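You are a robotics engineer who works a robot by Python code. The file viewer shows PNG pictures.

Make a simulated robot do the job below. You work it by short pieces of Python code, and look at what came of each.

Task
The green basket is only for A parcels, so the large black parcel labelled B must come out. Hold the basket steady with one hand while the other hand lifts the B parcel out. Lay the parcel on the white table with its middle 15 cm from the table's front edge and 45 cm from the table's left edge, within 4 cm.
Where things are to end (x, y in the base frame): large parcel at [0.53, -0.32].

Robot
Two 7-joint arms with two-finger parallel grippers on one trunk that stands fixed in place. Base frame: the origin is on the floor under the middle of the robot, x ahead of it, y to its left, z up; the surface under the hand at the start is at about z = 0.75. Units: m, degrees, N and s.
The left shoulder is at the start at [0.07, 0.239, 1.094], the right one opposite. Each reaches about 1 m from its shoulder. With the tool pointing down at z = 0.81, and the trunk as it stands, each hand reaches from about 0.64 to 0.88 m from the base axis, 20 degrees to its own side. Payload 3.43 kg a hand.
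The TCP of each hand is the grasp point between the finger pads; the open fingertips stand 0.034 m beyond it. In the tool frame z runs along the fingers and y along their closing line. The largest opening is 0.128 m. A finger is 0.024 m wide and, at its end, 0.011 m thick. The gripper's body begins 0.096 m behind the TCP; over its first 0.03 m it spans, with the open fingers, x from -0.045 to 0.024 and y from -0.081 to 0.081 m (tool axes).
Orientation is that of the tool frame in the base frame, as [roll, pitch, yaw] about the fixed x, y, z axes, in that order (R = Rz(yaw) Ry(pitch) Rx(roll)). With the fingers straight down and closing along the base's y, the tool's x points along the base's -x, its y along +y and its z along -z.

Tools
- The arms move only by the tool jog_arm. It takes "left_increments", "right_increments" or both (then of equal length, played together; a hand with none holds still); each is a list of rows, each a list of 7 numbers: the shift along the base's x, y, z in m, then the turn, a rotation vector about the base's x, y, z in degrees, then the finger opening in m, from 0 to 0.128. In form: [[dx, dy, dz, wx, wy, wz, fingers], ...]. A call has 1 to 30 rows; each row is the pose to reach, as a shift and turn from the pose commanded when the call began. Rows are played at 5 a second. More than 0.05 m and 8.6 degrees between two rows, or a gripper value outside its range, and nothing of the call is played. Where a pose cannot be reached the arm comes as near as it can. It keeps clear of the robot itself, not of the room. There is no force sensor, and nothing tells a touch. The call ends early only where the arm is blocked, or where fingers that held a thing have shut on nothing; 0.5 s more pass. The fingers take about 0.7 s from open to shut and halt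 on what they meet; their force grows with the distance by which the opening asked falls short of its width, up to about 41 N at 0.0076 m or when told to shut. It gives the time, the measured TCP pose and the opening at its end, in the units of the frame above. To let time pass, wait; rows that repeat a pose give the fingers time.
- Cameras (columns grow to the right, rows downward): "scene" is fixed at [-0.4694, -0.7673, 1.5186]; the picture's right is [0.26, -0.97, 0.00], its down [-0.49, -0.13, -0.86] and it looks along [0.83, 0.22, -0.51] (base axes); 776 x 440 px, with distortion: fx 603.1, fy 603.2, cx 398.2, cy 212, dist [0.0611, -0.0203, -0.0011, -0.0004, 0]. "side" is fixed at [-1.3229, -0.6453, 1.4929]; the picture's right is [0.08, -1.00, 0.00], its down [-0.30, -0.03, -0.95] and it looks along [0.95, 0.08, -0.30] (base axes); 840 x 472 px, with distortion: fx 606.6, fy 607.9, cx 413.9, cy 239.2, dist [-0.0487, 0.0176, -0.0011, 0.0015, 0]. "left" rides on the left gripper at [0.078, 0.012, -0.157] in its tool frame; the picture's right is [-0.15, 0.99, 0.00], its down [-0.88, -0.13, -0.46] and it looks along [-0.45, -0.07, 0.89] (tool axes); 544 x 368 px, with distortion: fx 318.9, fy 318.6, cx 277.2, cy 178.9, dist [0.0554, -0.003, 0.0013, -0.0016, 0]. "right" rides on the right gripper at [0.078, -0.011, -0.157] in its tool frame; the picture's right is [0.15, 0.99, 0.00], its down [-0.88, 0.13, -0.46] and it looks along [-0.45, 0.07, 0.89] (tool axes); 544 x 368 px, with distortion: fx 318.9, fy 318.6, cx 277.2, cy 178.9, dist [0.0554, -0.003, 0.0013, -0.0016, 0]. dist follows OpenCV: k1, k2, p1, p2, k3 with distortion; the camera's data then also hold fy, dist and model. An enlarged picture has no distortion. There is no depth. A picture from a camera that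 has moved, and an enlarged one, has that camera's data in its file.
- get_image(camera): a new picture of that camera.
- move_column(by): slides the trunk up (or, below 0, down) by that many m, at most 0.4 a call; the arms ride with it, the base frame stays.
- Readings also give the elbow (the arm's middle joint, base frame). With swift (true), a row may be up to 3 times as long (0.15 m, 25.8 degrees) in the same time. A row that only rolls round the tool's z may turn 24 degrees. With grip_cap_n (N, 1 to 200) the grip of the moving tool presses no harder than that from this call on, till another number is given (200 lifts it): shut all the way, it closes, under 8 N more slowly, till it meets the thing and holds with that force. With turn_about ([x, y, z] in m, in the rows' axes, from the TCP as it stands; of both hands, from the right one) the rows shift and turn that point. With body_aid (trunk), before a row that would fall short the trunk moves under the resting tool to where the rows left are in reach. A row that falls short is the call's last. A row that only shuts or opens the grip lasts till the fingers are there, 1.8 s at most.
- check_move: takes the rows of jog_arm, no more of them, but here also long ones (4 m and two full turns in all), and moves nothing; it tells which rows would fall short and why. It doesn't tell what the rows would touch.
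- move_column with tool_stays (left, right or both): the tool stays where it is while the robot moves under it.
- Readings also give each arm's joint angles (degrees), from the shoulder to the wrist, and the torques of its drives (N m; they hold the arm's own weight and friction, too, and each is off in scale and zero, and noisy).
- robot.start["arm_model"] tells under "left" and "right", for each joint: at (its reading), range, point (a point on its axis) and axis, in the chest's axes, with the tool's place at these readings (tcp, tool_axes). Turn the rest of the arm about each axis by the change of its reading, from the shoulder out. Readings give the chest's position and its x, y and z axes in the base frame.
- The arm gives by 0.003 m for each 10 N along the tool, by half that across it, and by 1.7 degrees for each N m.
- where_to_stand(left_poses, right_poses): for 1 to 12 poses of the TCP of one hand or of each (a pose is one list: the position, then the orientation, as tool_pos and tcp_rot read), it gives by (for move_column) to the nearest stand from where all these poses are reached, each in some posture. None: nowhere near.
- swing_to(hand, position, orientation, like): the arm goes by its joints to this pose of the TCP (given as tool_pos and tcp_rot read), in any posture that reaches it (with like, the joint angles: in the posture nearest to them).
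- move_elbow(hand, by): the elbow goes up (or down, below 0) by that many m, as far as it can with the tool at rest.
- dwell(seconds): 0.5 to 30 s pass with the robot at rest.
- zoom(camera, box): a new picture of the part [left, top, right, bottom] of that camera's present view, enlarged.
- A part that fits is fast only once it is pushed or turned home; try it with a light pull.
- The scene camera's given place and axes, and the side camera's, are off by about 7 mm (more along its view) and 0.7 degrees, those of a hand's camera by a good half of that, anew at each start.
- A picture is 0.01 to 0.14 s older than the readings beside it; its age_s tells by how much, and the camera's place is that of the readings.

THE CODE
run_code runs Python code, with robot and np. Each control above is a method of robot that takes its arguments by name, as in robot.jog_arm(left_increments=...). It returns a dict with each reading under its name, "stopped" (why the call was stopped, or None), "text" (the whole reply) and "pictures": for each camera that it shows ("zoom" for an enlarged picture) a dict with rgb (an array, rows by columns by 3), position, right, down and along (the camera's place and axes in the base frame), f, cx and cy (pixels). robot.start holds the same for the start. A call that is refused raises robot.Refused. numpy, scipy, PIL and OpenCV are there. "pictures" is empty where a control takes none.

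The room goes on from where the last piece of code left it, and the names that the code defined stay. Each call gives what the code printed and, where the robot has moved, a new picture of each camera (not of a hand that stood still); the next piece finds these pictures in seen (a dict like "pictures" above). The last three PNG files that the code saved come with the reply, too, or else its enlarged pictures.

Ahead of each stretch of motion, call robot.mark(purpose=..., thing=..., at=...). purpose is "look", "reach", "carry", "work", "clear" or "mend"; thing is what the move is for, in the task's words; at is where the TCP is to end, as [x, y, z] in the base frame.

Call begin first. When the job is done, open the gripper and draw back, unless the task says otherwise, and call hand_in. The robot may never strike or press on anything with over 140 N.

Request:
begin()

```text
The code runs in /workdir/runs/start0.
clock: 0.0
left_tool_pos: [0.5945, -0.1001, 1.0832]
left_tcp_rot: [179.9, -0.1, -179.8]
left_opening: 0.1278
left_joint angles: [99.4, -2.5, -65.9, 71.8, 91.9, -115.3, 76.8]
left_joint torques: [19.57, 1.47, 7.22, 0.28, 0.11, 0.04, -0.21]
left_elbow: [0.4911, 0.1894, 1.1775]
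right_tool_pos: [0.4292, -0.5199, 1.0942]
right_tcp_rot: [179.9, -0.1, -179.9]
right_opening: 0.1278
right_joint angles: [0.5, 119.6, 10.7, 107.5, 121.3, -90.7, 20.4]
right_joint torques: [8.58, 26.85, 7.73, -3.7, 0.02, 0.07, 0.16]
right_elbow: [0.1004, -0.6089, 1.3072]
trunk travel left (down, up): [-0.574, 0.366]
chest position: [0.0042, -0.0026, 1.0945]
chest axes: [[1.0, 0.0, -0.0035], [0.0, 1.0, 0.0023], [0.0035, -0.0023, 1.0]]
at 0 s; pictures: scene, right, left, side
```

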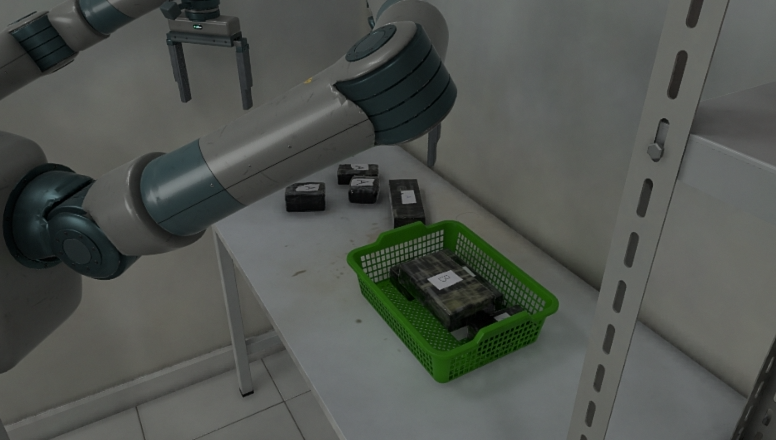

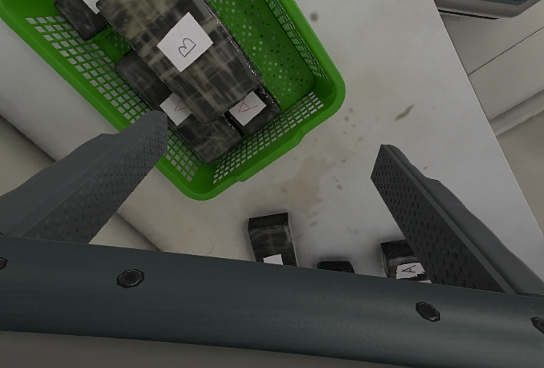

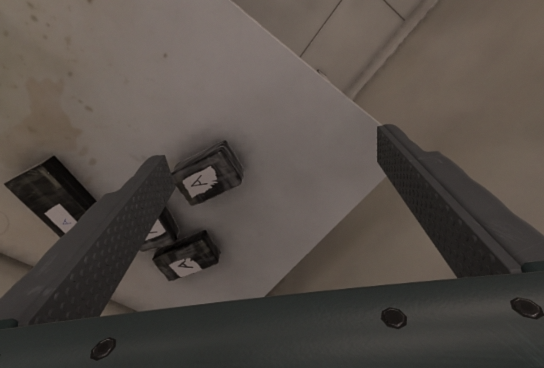

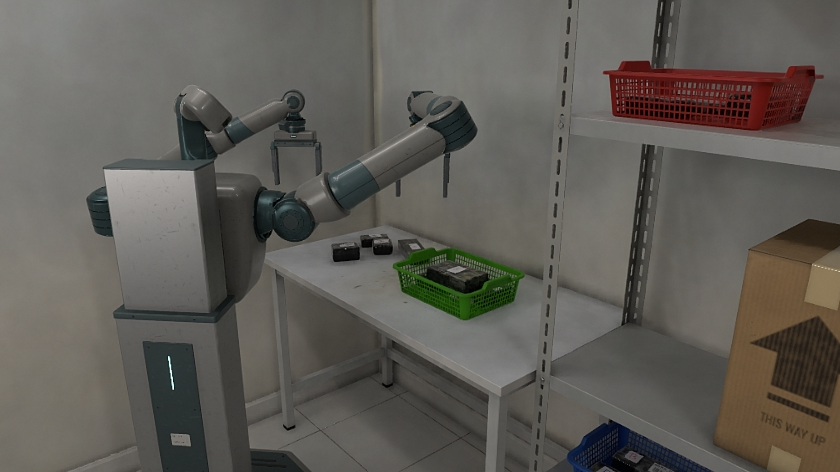

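```python
from PIL import Image
import cv2
print(robot.start.keys())
for k,v in robot.start['pictures'].items():
    print(k,{a:(b if a!='rgb' else b.shape) for a,b in v.items()})
print(robot.start['arm_model'])
z1=robot.zoom(camera='scene',box=[330,200,580,400])
z2=robot.zoom(camera='side',box=[380,225,540,335])
z3=robot.zoom(camera='right',box=[20,0,360,230])
```

```text
dict_keys(['stopped', 'text', 'clock', 'left_tool_pos', 'left_tcp_rot', 'left_opening', 'left_joint angles', 'left_joint torques', 'left_elbow', 'right_tool_pos', 'right_tcp_rot', 'right_opening', 'right_joint angles', 'right_joint torques', 'right_elbow', 'trunk travel left (down, up)', 'chest position', 'chest axes', 'pictures', 'arm_model'])
scene {'position': array([-0.4694, -0.7673,  1.5186]), 'right': array([ 0.26  , -0.9656,  0.    ]), 'down': array([-0.4893, -0.1317, -0.8621]), 'along': array([ 0.8325,  0.2241, -0.5067]), 'f': 603.1, 'cx': 398.2, 'cy': 212.0, 'fy': 603.2, 'dist': array([ 0.0611, -0.0203, -0.0011, -0.0004,  0.    ]), 'model': 'radial', 'age_s': 0.094, 'rgb': (440, 776, 3)}
right {'position': array([ 0.3511, -0.5325,  1.2495]), 'right': array([-0.1477,  0.9891,  0.0016]), 'down': array([0.8804, 0.1307, 0.4559]), 'along': array([ 0.4506,  0.0688, -0.8901]), 'f': 318.9, 'cx': 277.2, 'cy': 178.9, 'fy': 318.6, 'dist': array([ 0.0554, -0.003 ,  0.0013, -0.0016,  0.    ]), 'model': 'radial', 'age_s': 0.045, 'rgb': (368, 544, 3)}
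left {'position': array([ 0.5176, -0.0898,  1.24  ]), 'right': array([0.1458, 0.9893, 0.0024]), 'down': array([ 0.8818, -0.1311,  0.4532]), 'along': array([ 0.4487, -0.064 , -0.8914]), 'f': 318.9, 'cx': 277.2, 'cy': 178.9, 'fy': 318.6, 'dist': array([ 0.0554, -0.003 ,  0.0013, -0.0016,  0.    ]), 'model': 'radial', 'age_s': 0.029, 'rgb': (368, 544, 3)}
side {'position': array([-1.3229, -0.6453,  1.4929]), 'right': array([ 0.0839, -0.9965,  0.    ]), 'down': array([-0.3016, -0.0254, -0.9531]), 'along': array([ 0.9497,  0.08  , -0.3027]), 'f': 606.6, 'cx': 413.9, 'cy': 239.2, 'fy': 607.9, 'dist': array([-0.0487,  0.0176, -0.0011,  0.0015,  0.    ]), 'model': 'radial', 'age_s': 0.064, 'rgb': (472, 840, 3)}
{'left': {'at': [99.41, -2.48, -65.88, 71.84, 91.9, -115.27, 76.8], 'range': [[-66.0, 170.0], [-23.0, 147.0], [-147.0, 147.0], [2.0, 144.0], [-164.0, 164.0], [-115.0, 115.0], [-172.0, 172.0]], 'point': [[0.0662, 0.1658, 0.0002], [0.0662, 0.242, 0.0], [0.1928, 0.2364, 0.0215], [0.4847, 0.1939, 0.0845], [0.5384, 0.1071, 0.132], [0.5854, -0.094, 0.2306], [0.5857, -0.0942, 0.1756]], 'axis': [[0.0, -1.0, 0.0023], [-0.1669, 0.0023, 0.986], [-0.9851, 0.0429, -0.1668], [0.1348, -0.4104, -0.9019], [-0.2052, 0.8789, -0.4306], [-0.9733, -0.2294, -0.0044], [-0.0053, 0.003, 1.0]], 'slides': [False, False, False, False, False, False, False], 'tcp': [0.5867, -0.0948, -0.0054], 'tool_axes': [[-1.0, -0.0012, -0.0053], [-0.0012, 1.0, -0.003], [0.0053, -0.003, -1.0]]}, 'right': {'at': [0.55, 119.55, 10.67, 107.54, 121.33, -90.69, 20.41], 'range': [[-66.0, 170.0], [-23.0, 147.0], [-147.0, 147.0], [2.0, 144.0], [-164.0, 164.0], [-115.0, 115.0], [-172.0, 172.0]], 'point': [[0.0662, -0.1608, 0.001], [0.0662, -0.2369, 0.0011], [0.0654, -0.3486, 0.0648], [0.0954, -0.6061, 0.219], [0.2058, -0.5946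, 0.2378], [0.4202, -0.5147, 0.2416], [0.4206, -0.5149, 0.1866]], 'axis': [[0.0, -1.0, 0.0023], [-0.9999, 0.0, -0.0131], [-0.0064, -0.8687, 0.4952], [-0.1963, 0.4867, 0.8512], [0.9369, 0.3492, 0.0164], [0.3492, -0.937, 0.0054], [0.006, -0.0036, -1.0]], 'slides': [False, False, False, False, False, False, False], 'tcp': [0.4217, -0.5155, 0.0056], 'tool_axes': [[-1.0, -0.0005, -0.006], [-0.0005, 1.0, -0.0036], [0.006, -0.0036, -1.0]]}}
at 0 s; pictures: 002_zoom.png, 003_zoom.png, 004_zoom.png
```

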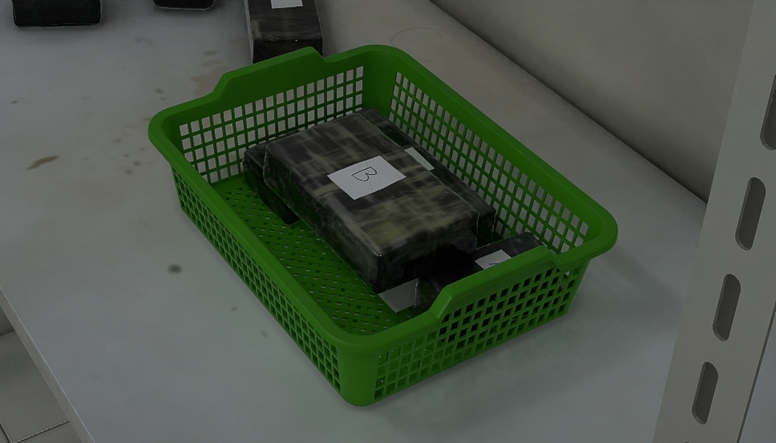

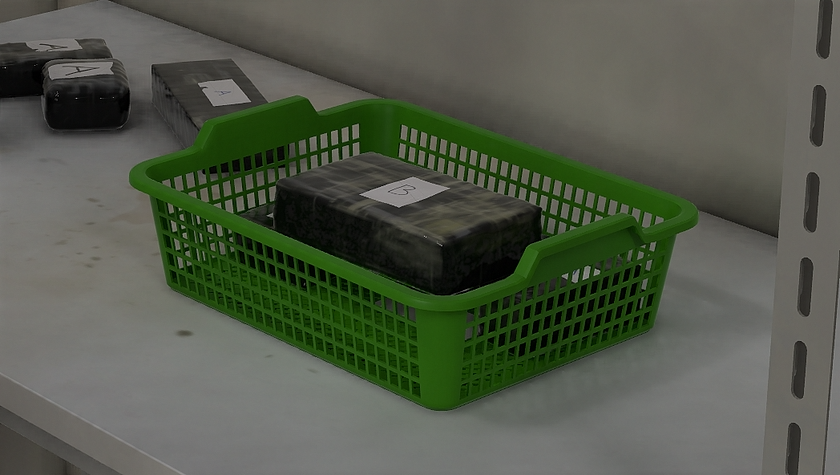

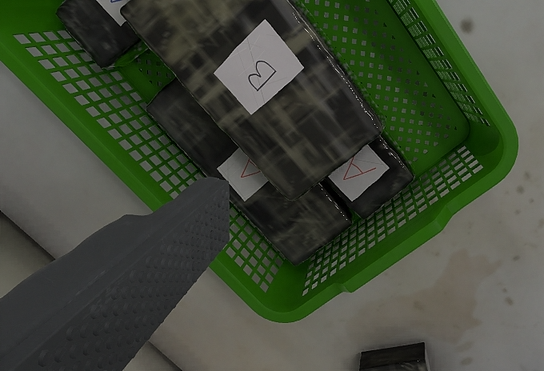

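```python
from scipy.spatial.transform import Rotation as Rot
from scipy.optimize import least_squares
def K(p): return np.array([[p['f'],0,p['cx']],[0,p.get('fy',p['f']),p['cy']],[0,0,1.]])
def D(p): return np.array(p['dist'],float) if p.get('dist') is not None else np.zeros(5)
def Rm(p): return np.array([p['right'],p['down'],p['along']],float)
def ray(p,uv):
    n=cv2.undistortPoints(np.array([[uv]],float),K(p),D(p))[0,0]
    d=Rm(p).T@np.array([n[0],n[1],1]); return np.array(p['position'],float),d/np.linalg.norm(d)
def onz(p,uv,z):
    o,d=ray(p,uv); return o+d*(z-o[2])/d[2]
def proj(p,X):
    X=np.atleast_2d(np.array(X,float)); c=(X-p['position'])@Rm(p).T
    return cv2.projectPoints(c,np.zeros(3),np.zeros(3),K(p),D(p))[0][:,0]
def tri(obs):
    A=np.zeros((3,3));b=np.zeros(3)
    for p,uv in obs:
        o,d=ray(p,uv);M=np.eye(3)-np.outer(d,d);A+=M;b+=M@o
    X=np.linalg.solve(A,b)
    return X,[round(float(np.linalg.norm(np.cross(X-ray(p,uv)[0],ray(p,uv)[1]))),4) for p,uv in obs]
def show(p,name,s=1,g=0.6):
    im=(255*(p['rgb']/255.)**g).astype(np.uint8)
    im=cv2.resize(im,None,fx=s,fy=s,interpolation=cv2.INTER_CUBIC)
    Image.fromarray(im).save(name)
np.set_printoptions(precision=4,suppress=True)
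P0=robot.start['pictures']
Z1=z1['pictures']['zoom'];Z2=z2['pictures']['zoom'];Z3=z3['pictures']['zoom']
print({a:(b if a!='rgb' else b.shape) for a,b in Z1.items()})
show(Z1,'a.png',2);show(Z2,'b.png',2);show(Z3,'c.png',2)
```

```text
{'position': array([-0.4694, -0.7673,  1.5186]), 'right': array([ 0.26  , -0.9656,  0.    ]), 'down': array([-0.4893, -0.1317, -0.8621]), 'along': array([ 0.8325,  0.2241, -0.5067]), 'f': 1341.0, 'cx': 262.5, 'cy': 26.6, 'age_s': 0.094, 'rgb': (443, 776, 3)}
at 0 s; pictures: a.png, b.png, c.png
```

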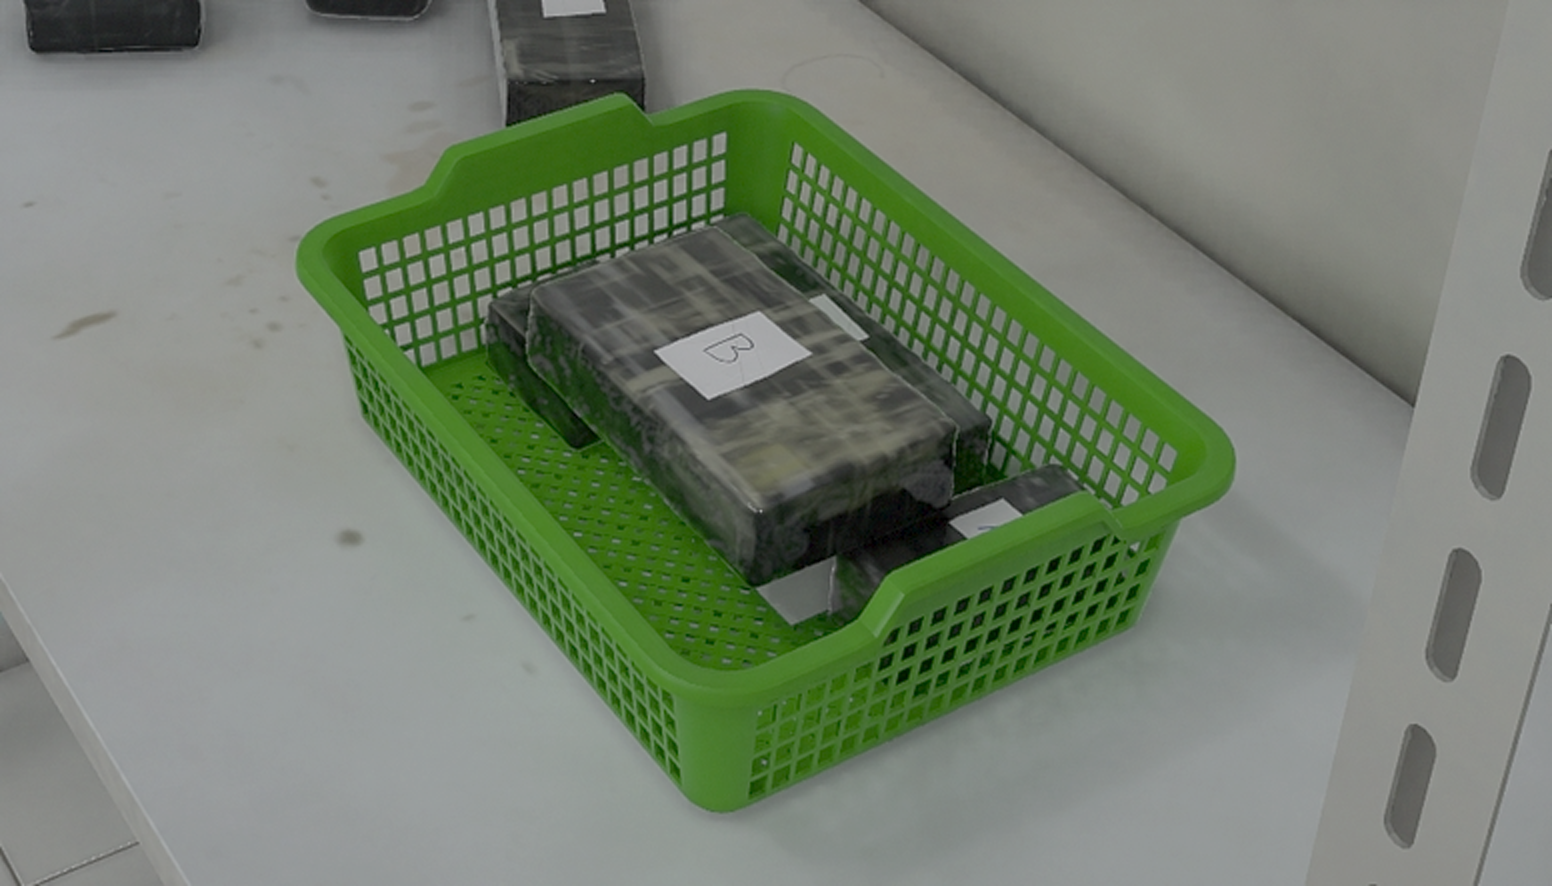

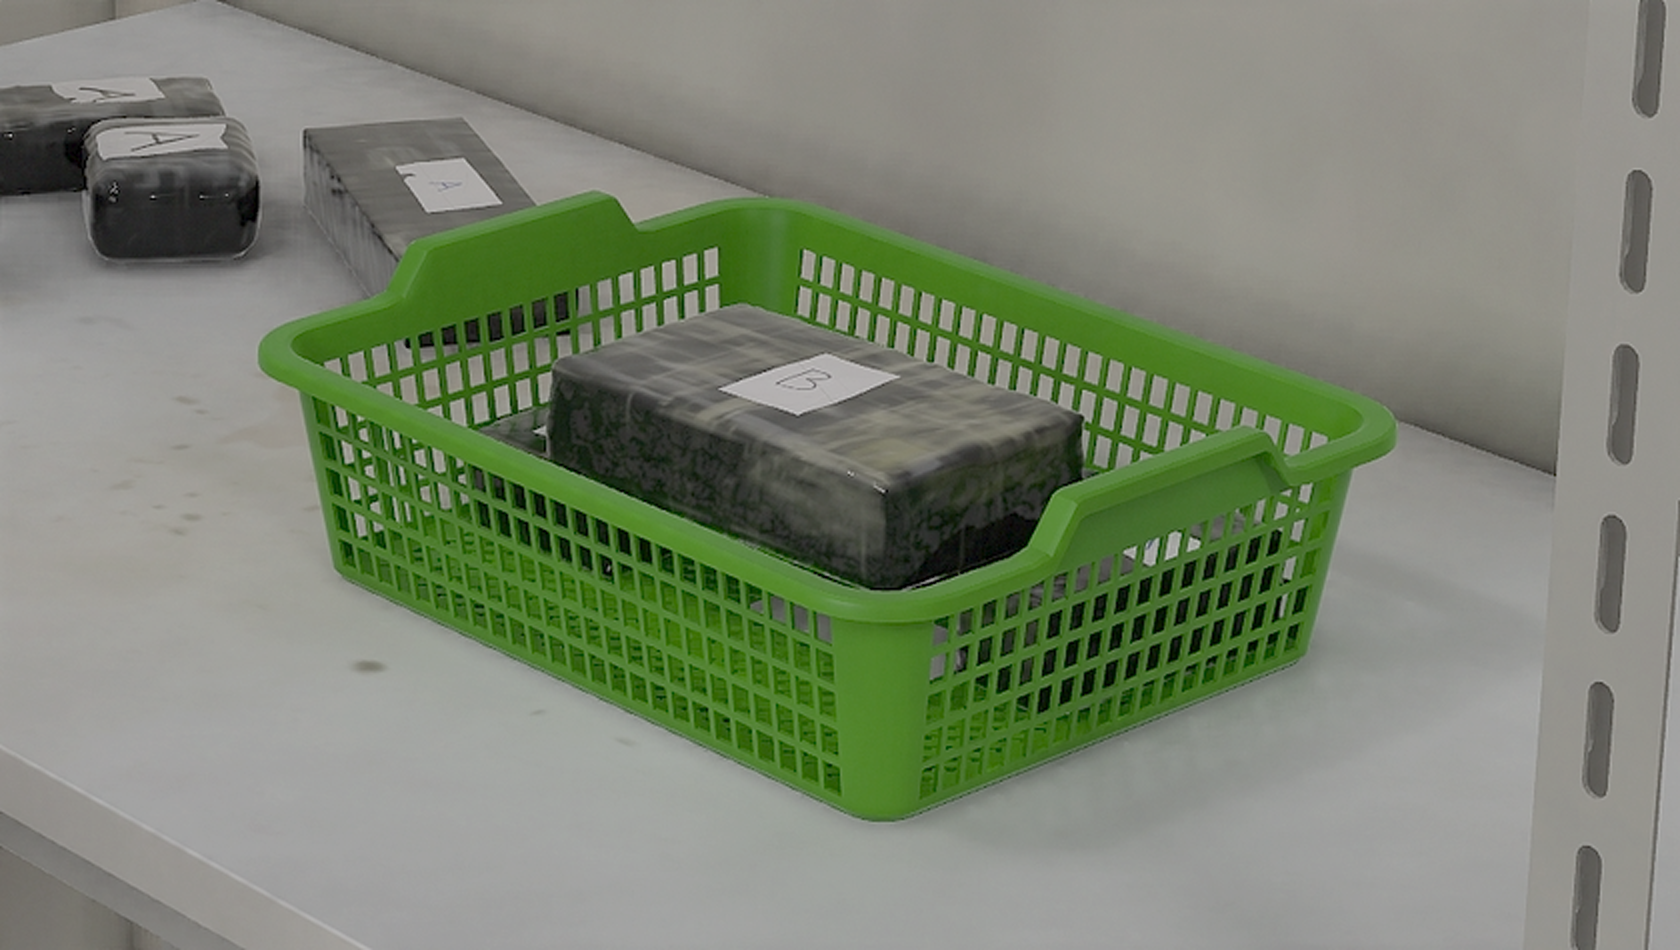

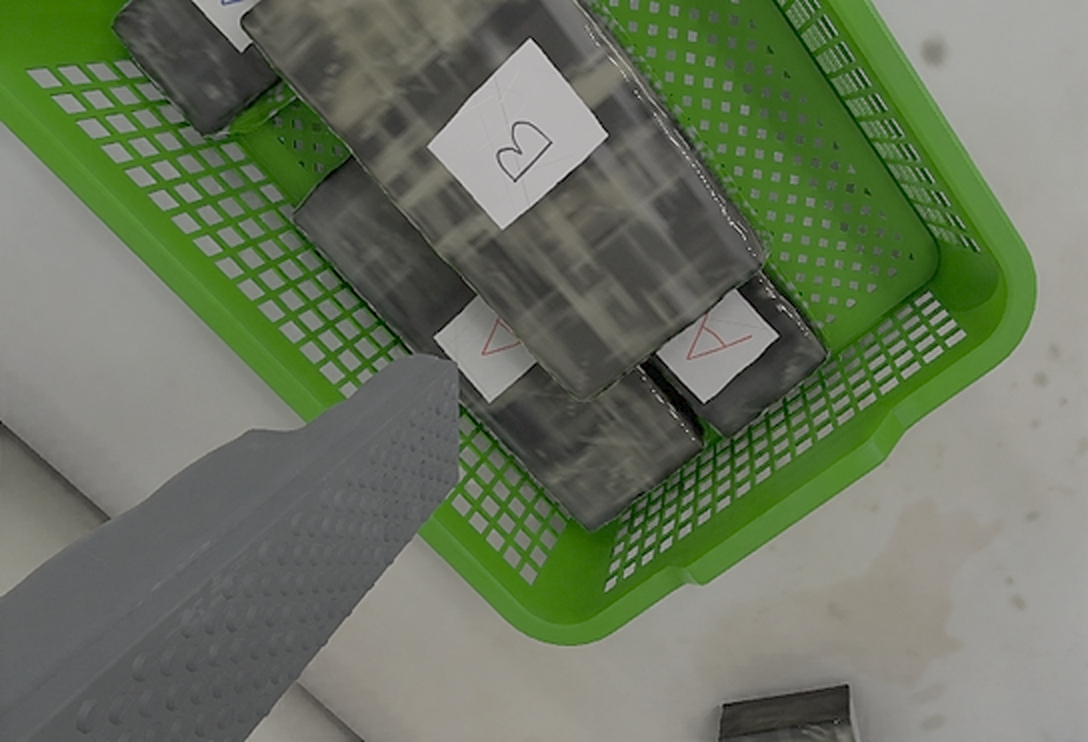

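```python
h=lambda u,v:((u+.5)/2-.5,(v+.5)/2-.5)
pts={'lab1':[(655,350),(719,390),(608,134)],'lab2':[(761,311),(828,353),(502,229)],'lab3':[(812,352),(900,377),(428,147)],'lab4':[(709,400),(799,415),(531,39)],
'spot':[(349,538),(368,666),(934,50)],
'B_nl':[(533,287),(553,364),(760,268)],'B_fl':[(712,224),(738,304),(585,400)],'B_fr':[(955,425),(1081,415),(243,18)],'B_nr':[(758,510),(884,490),None],
'hL_near_top':[(447,150),(414,241),None],'hL_far_top':[(622,94),(600,191),None],
'hR_near_top':[(893,572),(1060,488),None],'hR_far_top':[(1085,491),(1243,427),None],
'hole_far':[(724,131),(718,248),(606,590)],'hole_near':[(360,250),None,(966,333)],'hole_far2':[(795,143),(802,249),(533,582)],'hole_fr':[(1177,452),None,(26,71)],
}
for k,v in pts.items():
    obs=[(p,h(*uv)) for p,uv in zip((Z1,Z2,Z3),v) if uv]
    print(k,*tri(obs))
show(P0['scene'],'a.png',2);show(P0['side'],'b.png',2);show(P0['right'],'c.png',2)
```

```text
lab1 [ 0.3902 -0.5954  0.8576] [0.0079, 0.0063, 0.0032]
lab2 [ 0.4273 -0.632   0.8585] [0.0076, 0.0063, 0.0023]
lab3 [ 0.4035 -0.6574  0.8593] [0.0077, 0.0065, 0.0024]
lab4 [ 0.3645 -0.6231  0.8581] [0.0072, 0.0059, 0.0025]
spot [ 0.347  -0.4772  0.7672] [0.0092, 0.0055, 0.0054]
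B_nl [ 0.4281 -0.5357  0.8515] [0.0092, 0.0061, 0.0053]
B_fl [ 0.4879 -0.5991  0.8554] [0.0085, 0.0067, 0.0032]
B_fr [ 0.3729 -0.7187  0.8582] [0.0073, 0.0065, 0.0015]
B_nr [ 0.3246 -0.6508  0.844 ] [0.0054, 0.0054]
hL_near_top [ 0.4972 -0.4761  0.8707] [0.0067, 0.0067]
hL_far_top [ 0.5679 -0.5404  0.8685] [0.0072, 0.0072]
hR_near_top [ 0.2811 -0.7079  0.8634] [0.0052, 0.0052]
hR_far_top [ 0.3492 -0.7712  0.8604] [0.0053, 0.0053]
hole_far [ 0.5756 -0.5878  0.8473] [0.0097, 0.0077, 0.0029]
hole_near [ 0.438  -0.455   0.8566] [0.006, 0.006]
hole_far2 [ 0.5767 -0.6202  0.8465] [0.0083, 0.0068, 0.0023]
hole_fr [ 0.3998 -0.7994  0.8488] [0.0006, 0.0006]
at 0 s; pictures: a.png, b.png, c.png
```

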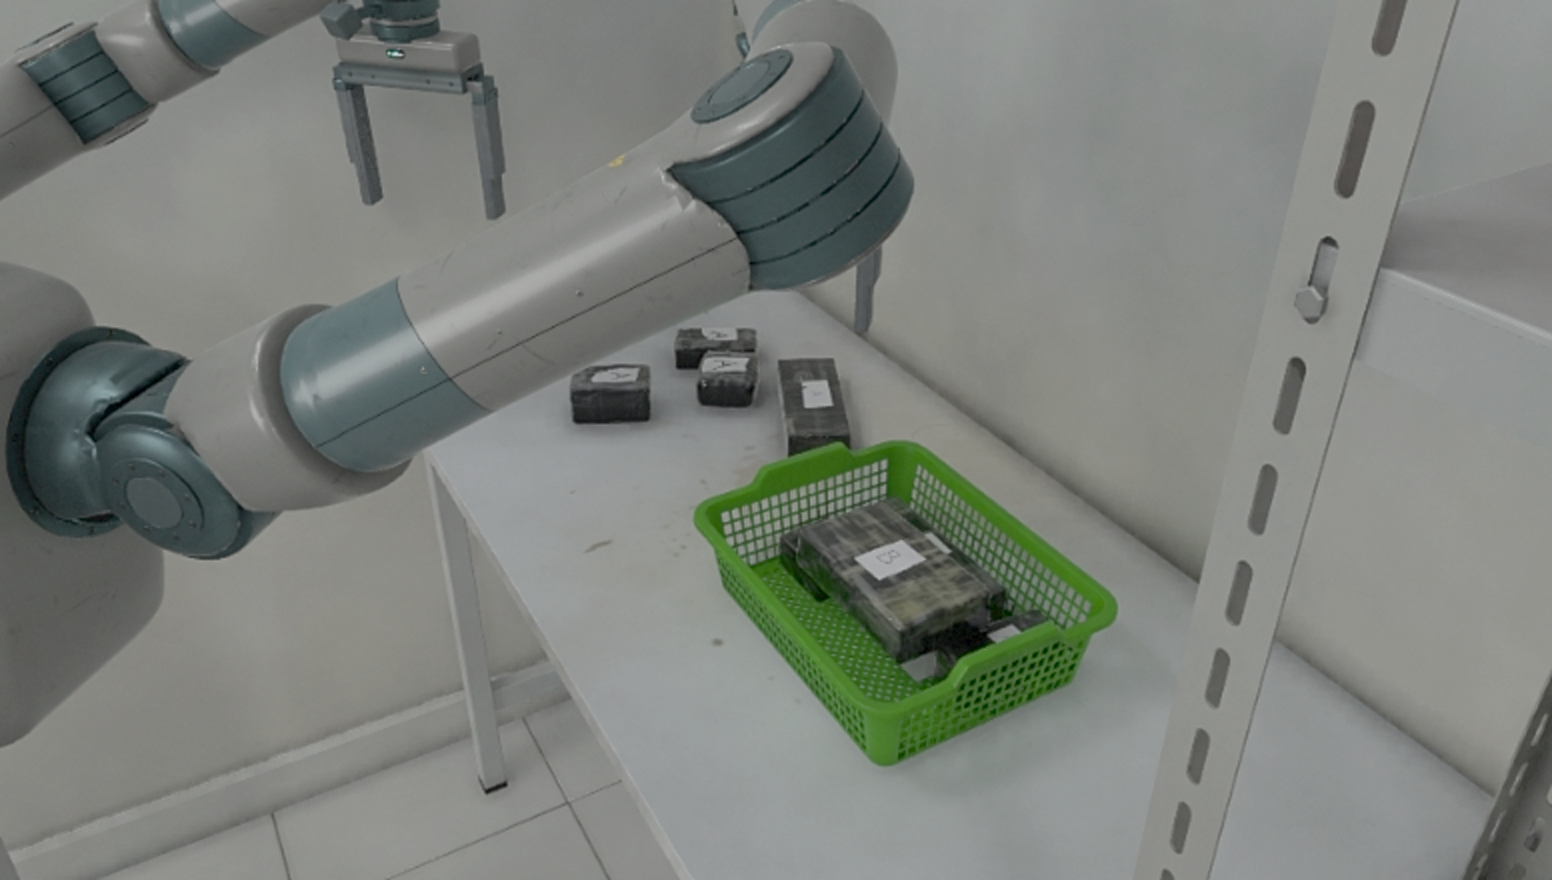

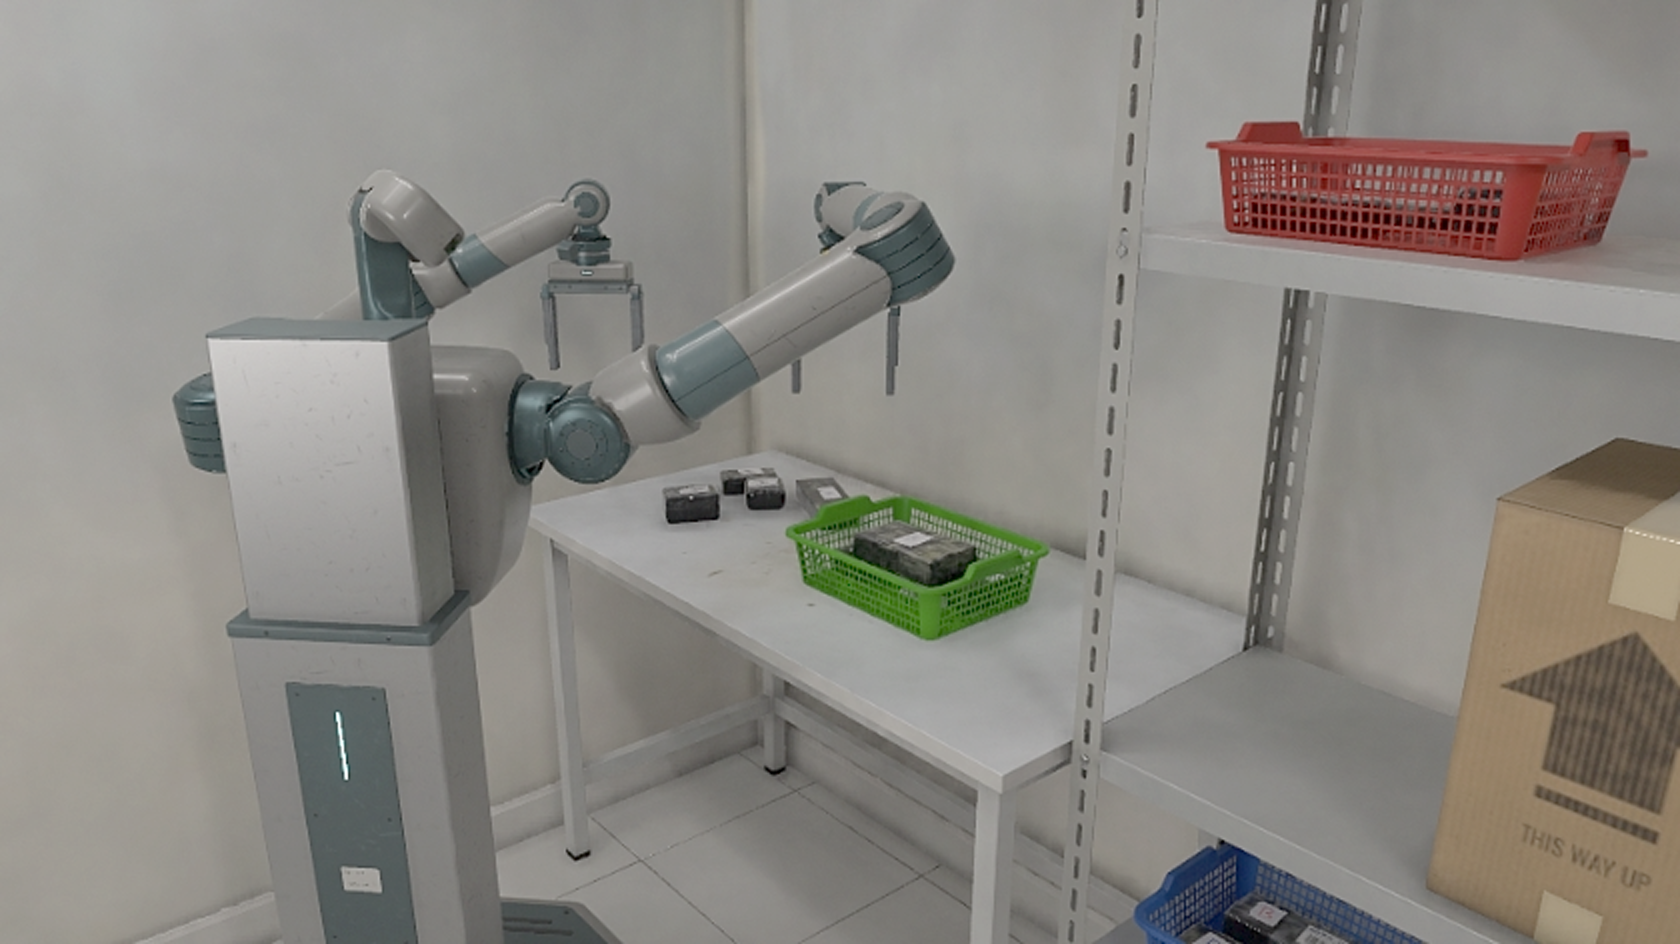

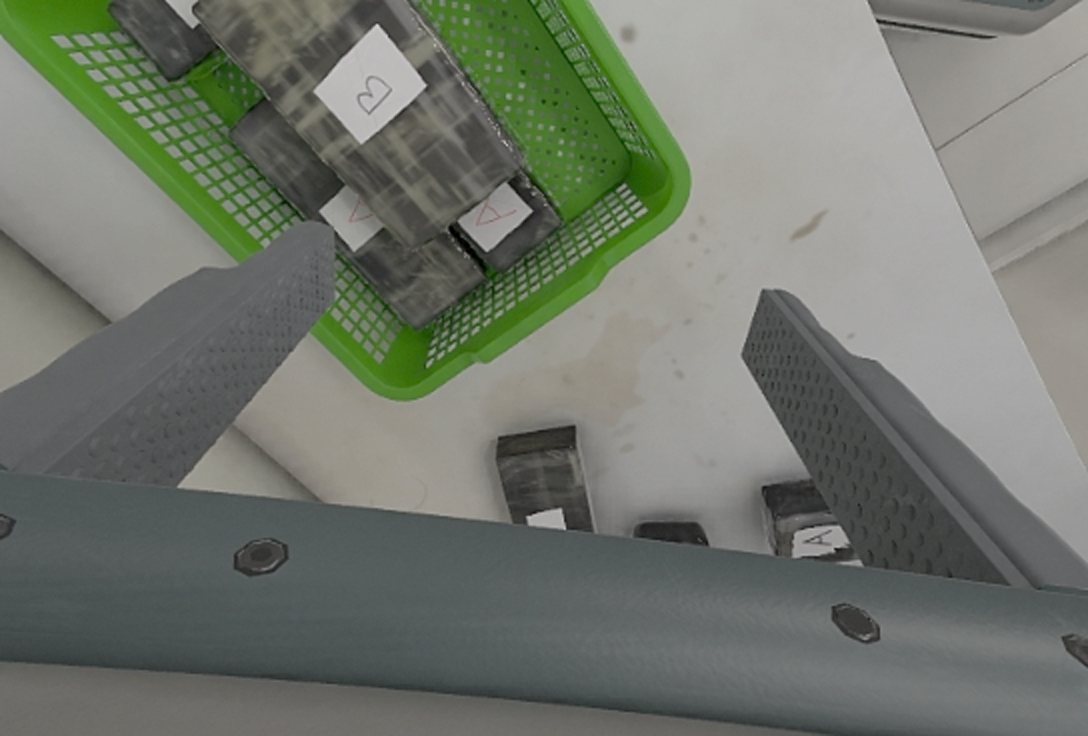

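```python
Z4=robot.zoom(camera='scene',box=[150,20,290,120])['pictures']['zoom']
Z5=robot.zoom(camera='side',box=[260,120,470,210])['pictures']['zoom']
Z6=robot.zoom(camera='scene',box=[200,110,460,290])['pictures']['zoom']
show(Z4,'a.png',2);show(Z5,'b.png',2);show(Z6,'c.png',2)
```

```text
at 0 s; pictures: a.png, b.png, c.png
```

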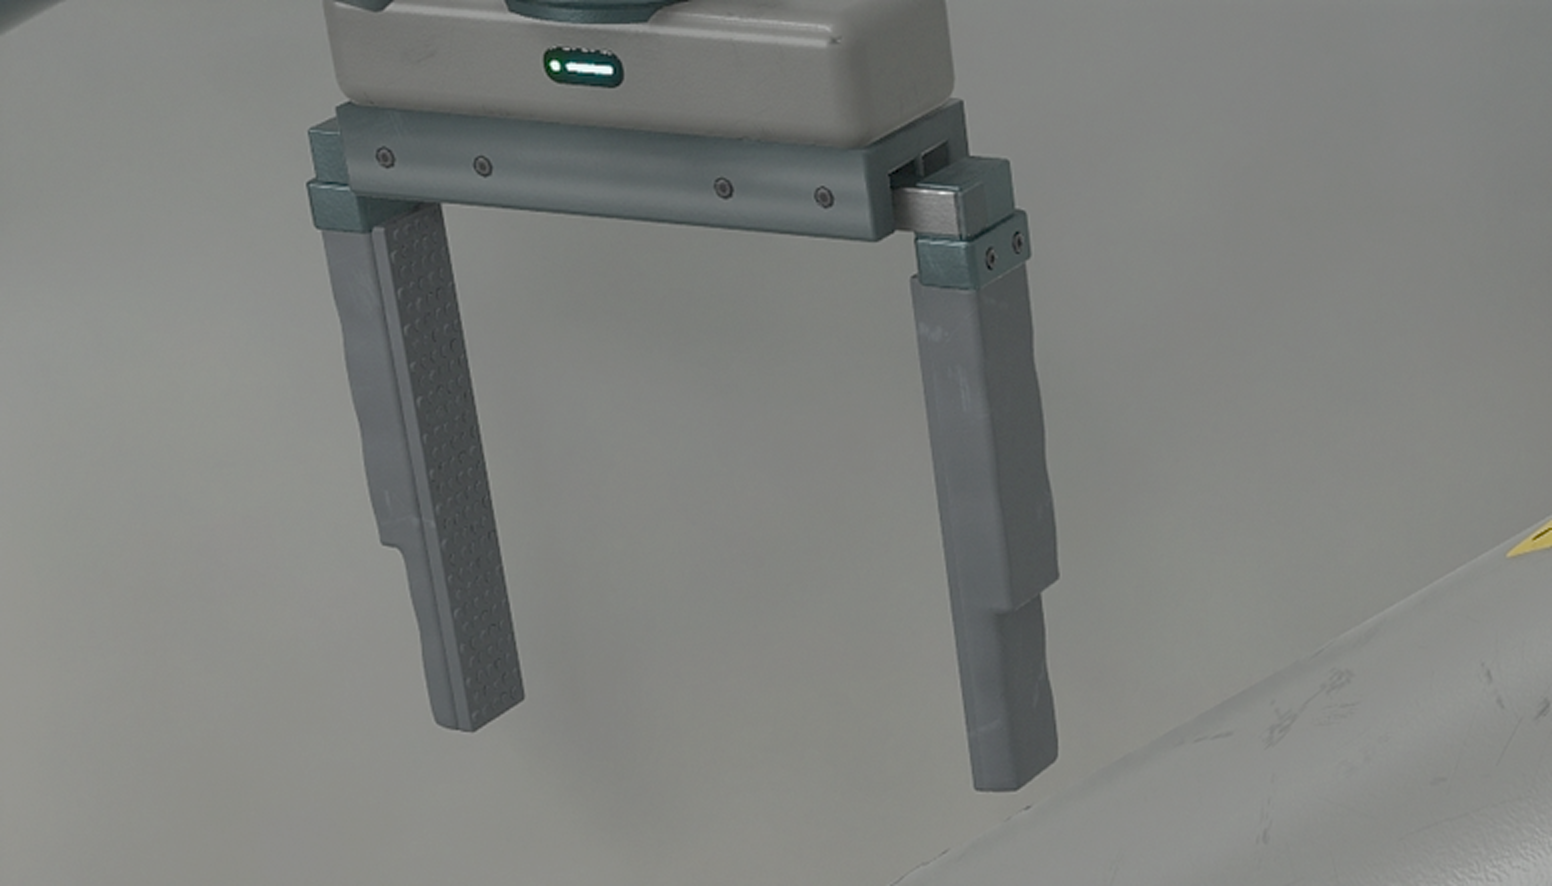

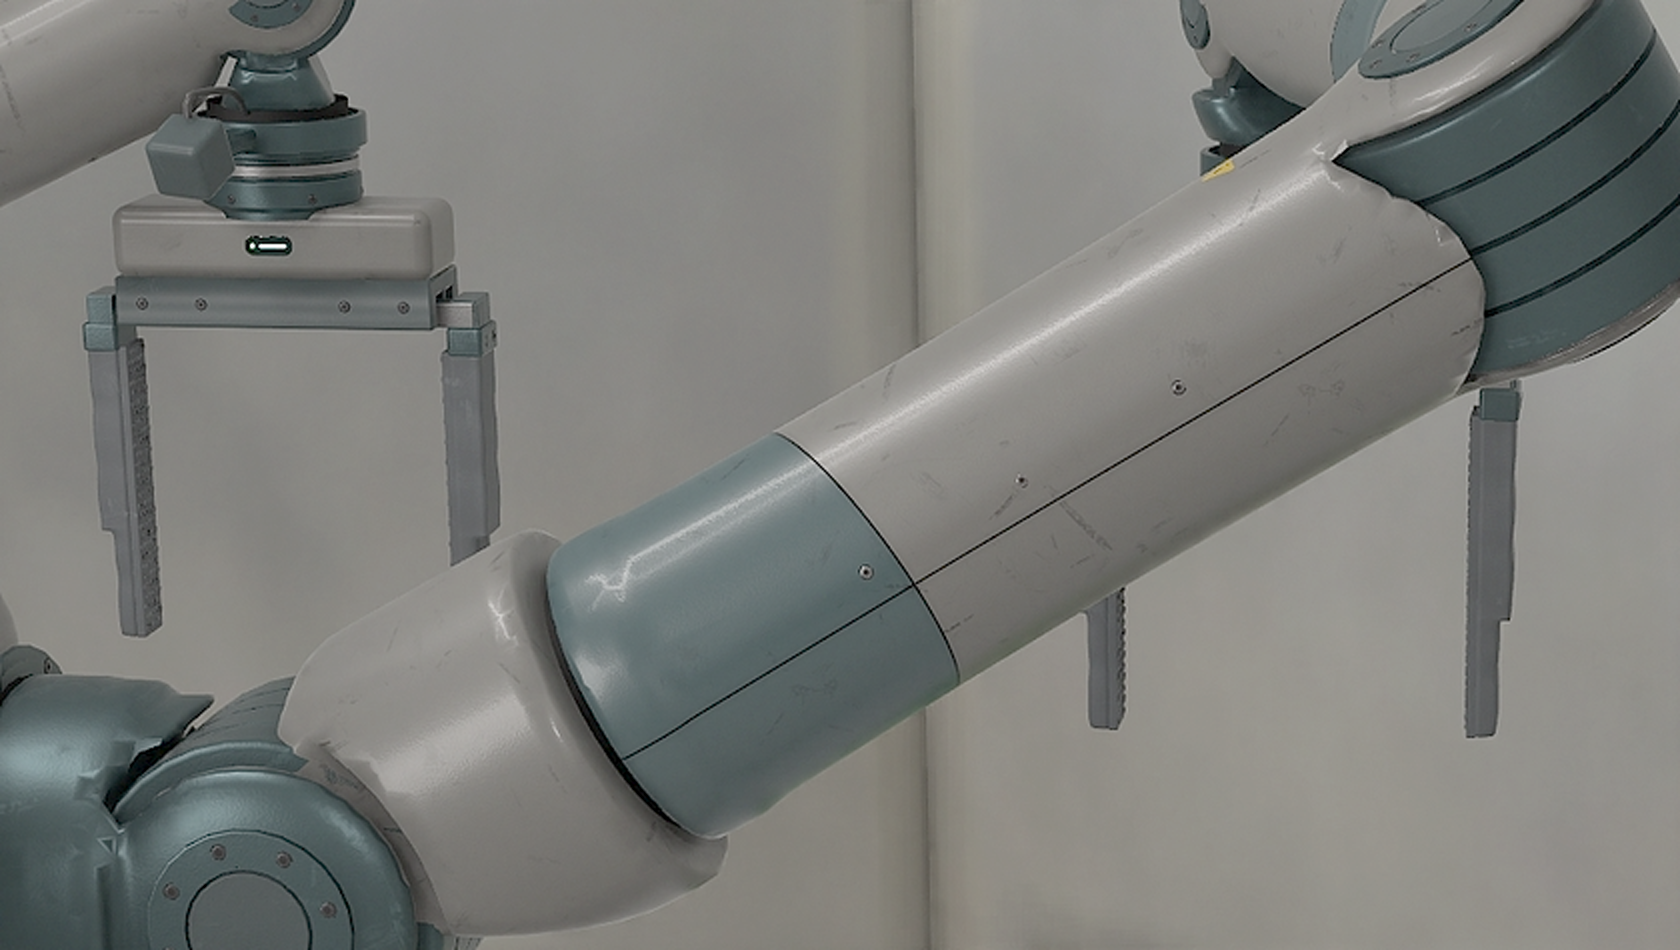

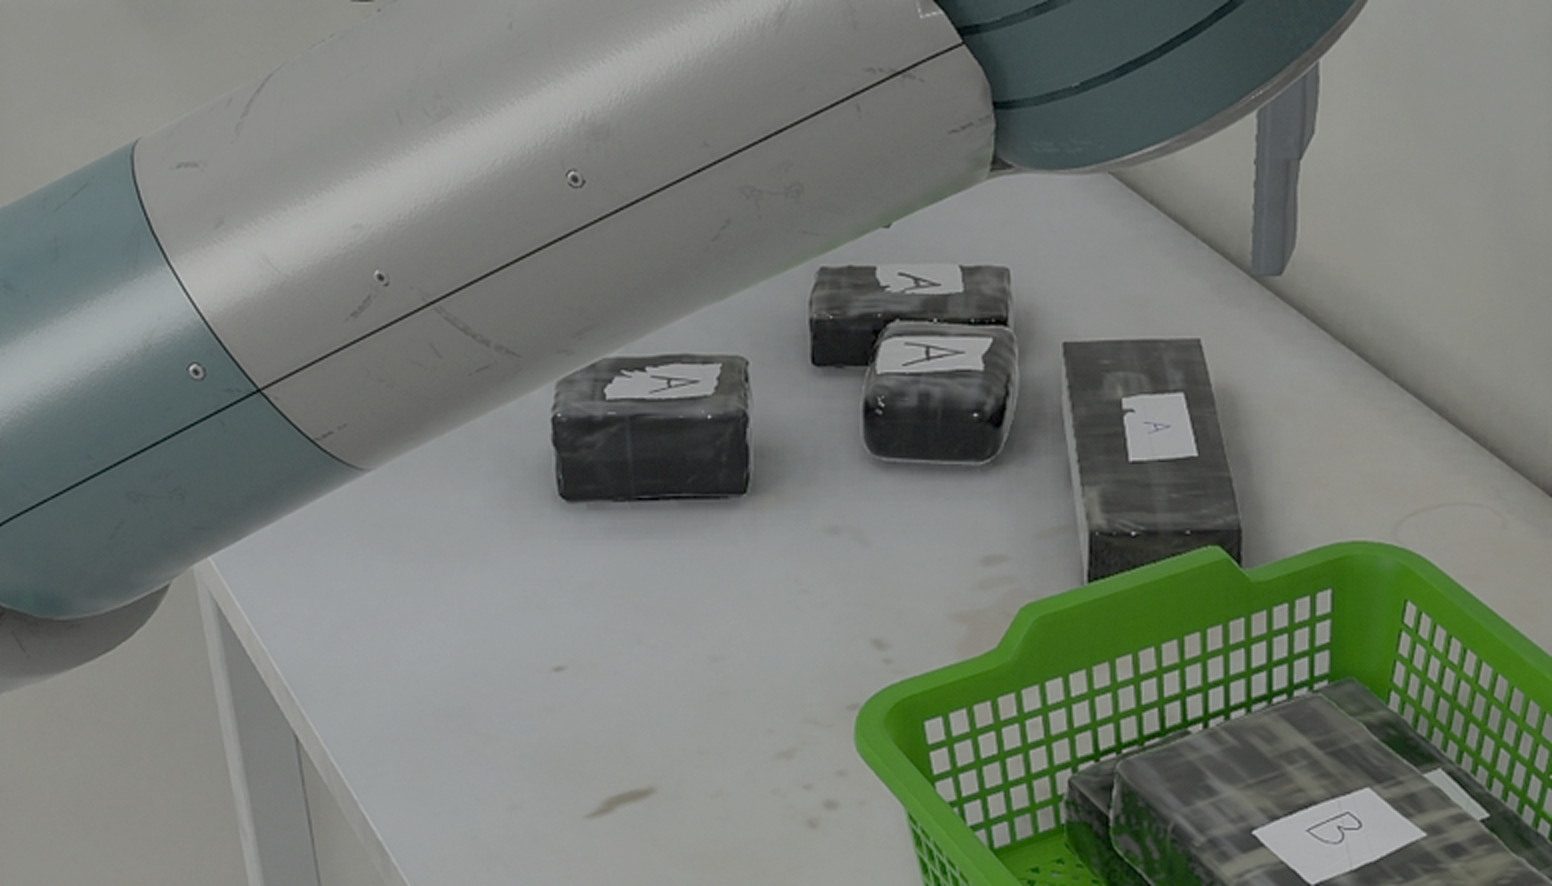

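```python
Z7=robot.zoom(camera='side',box=[255,215,435,315])['pictures']['zoom']
Z8=robot.zoom(camera='left',box=[0,0,300,300])['pictures']['zoom']
show(Z7,'a.png',2);show(Z8,'b.png',2);show(P0['left'],'c.png',2)
```

```text
at 0 s; pictures: a.png, b.png, c.png
```

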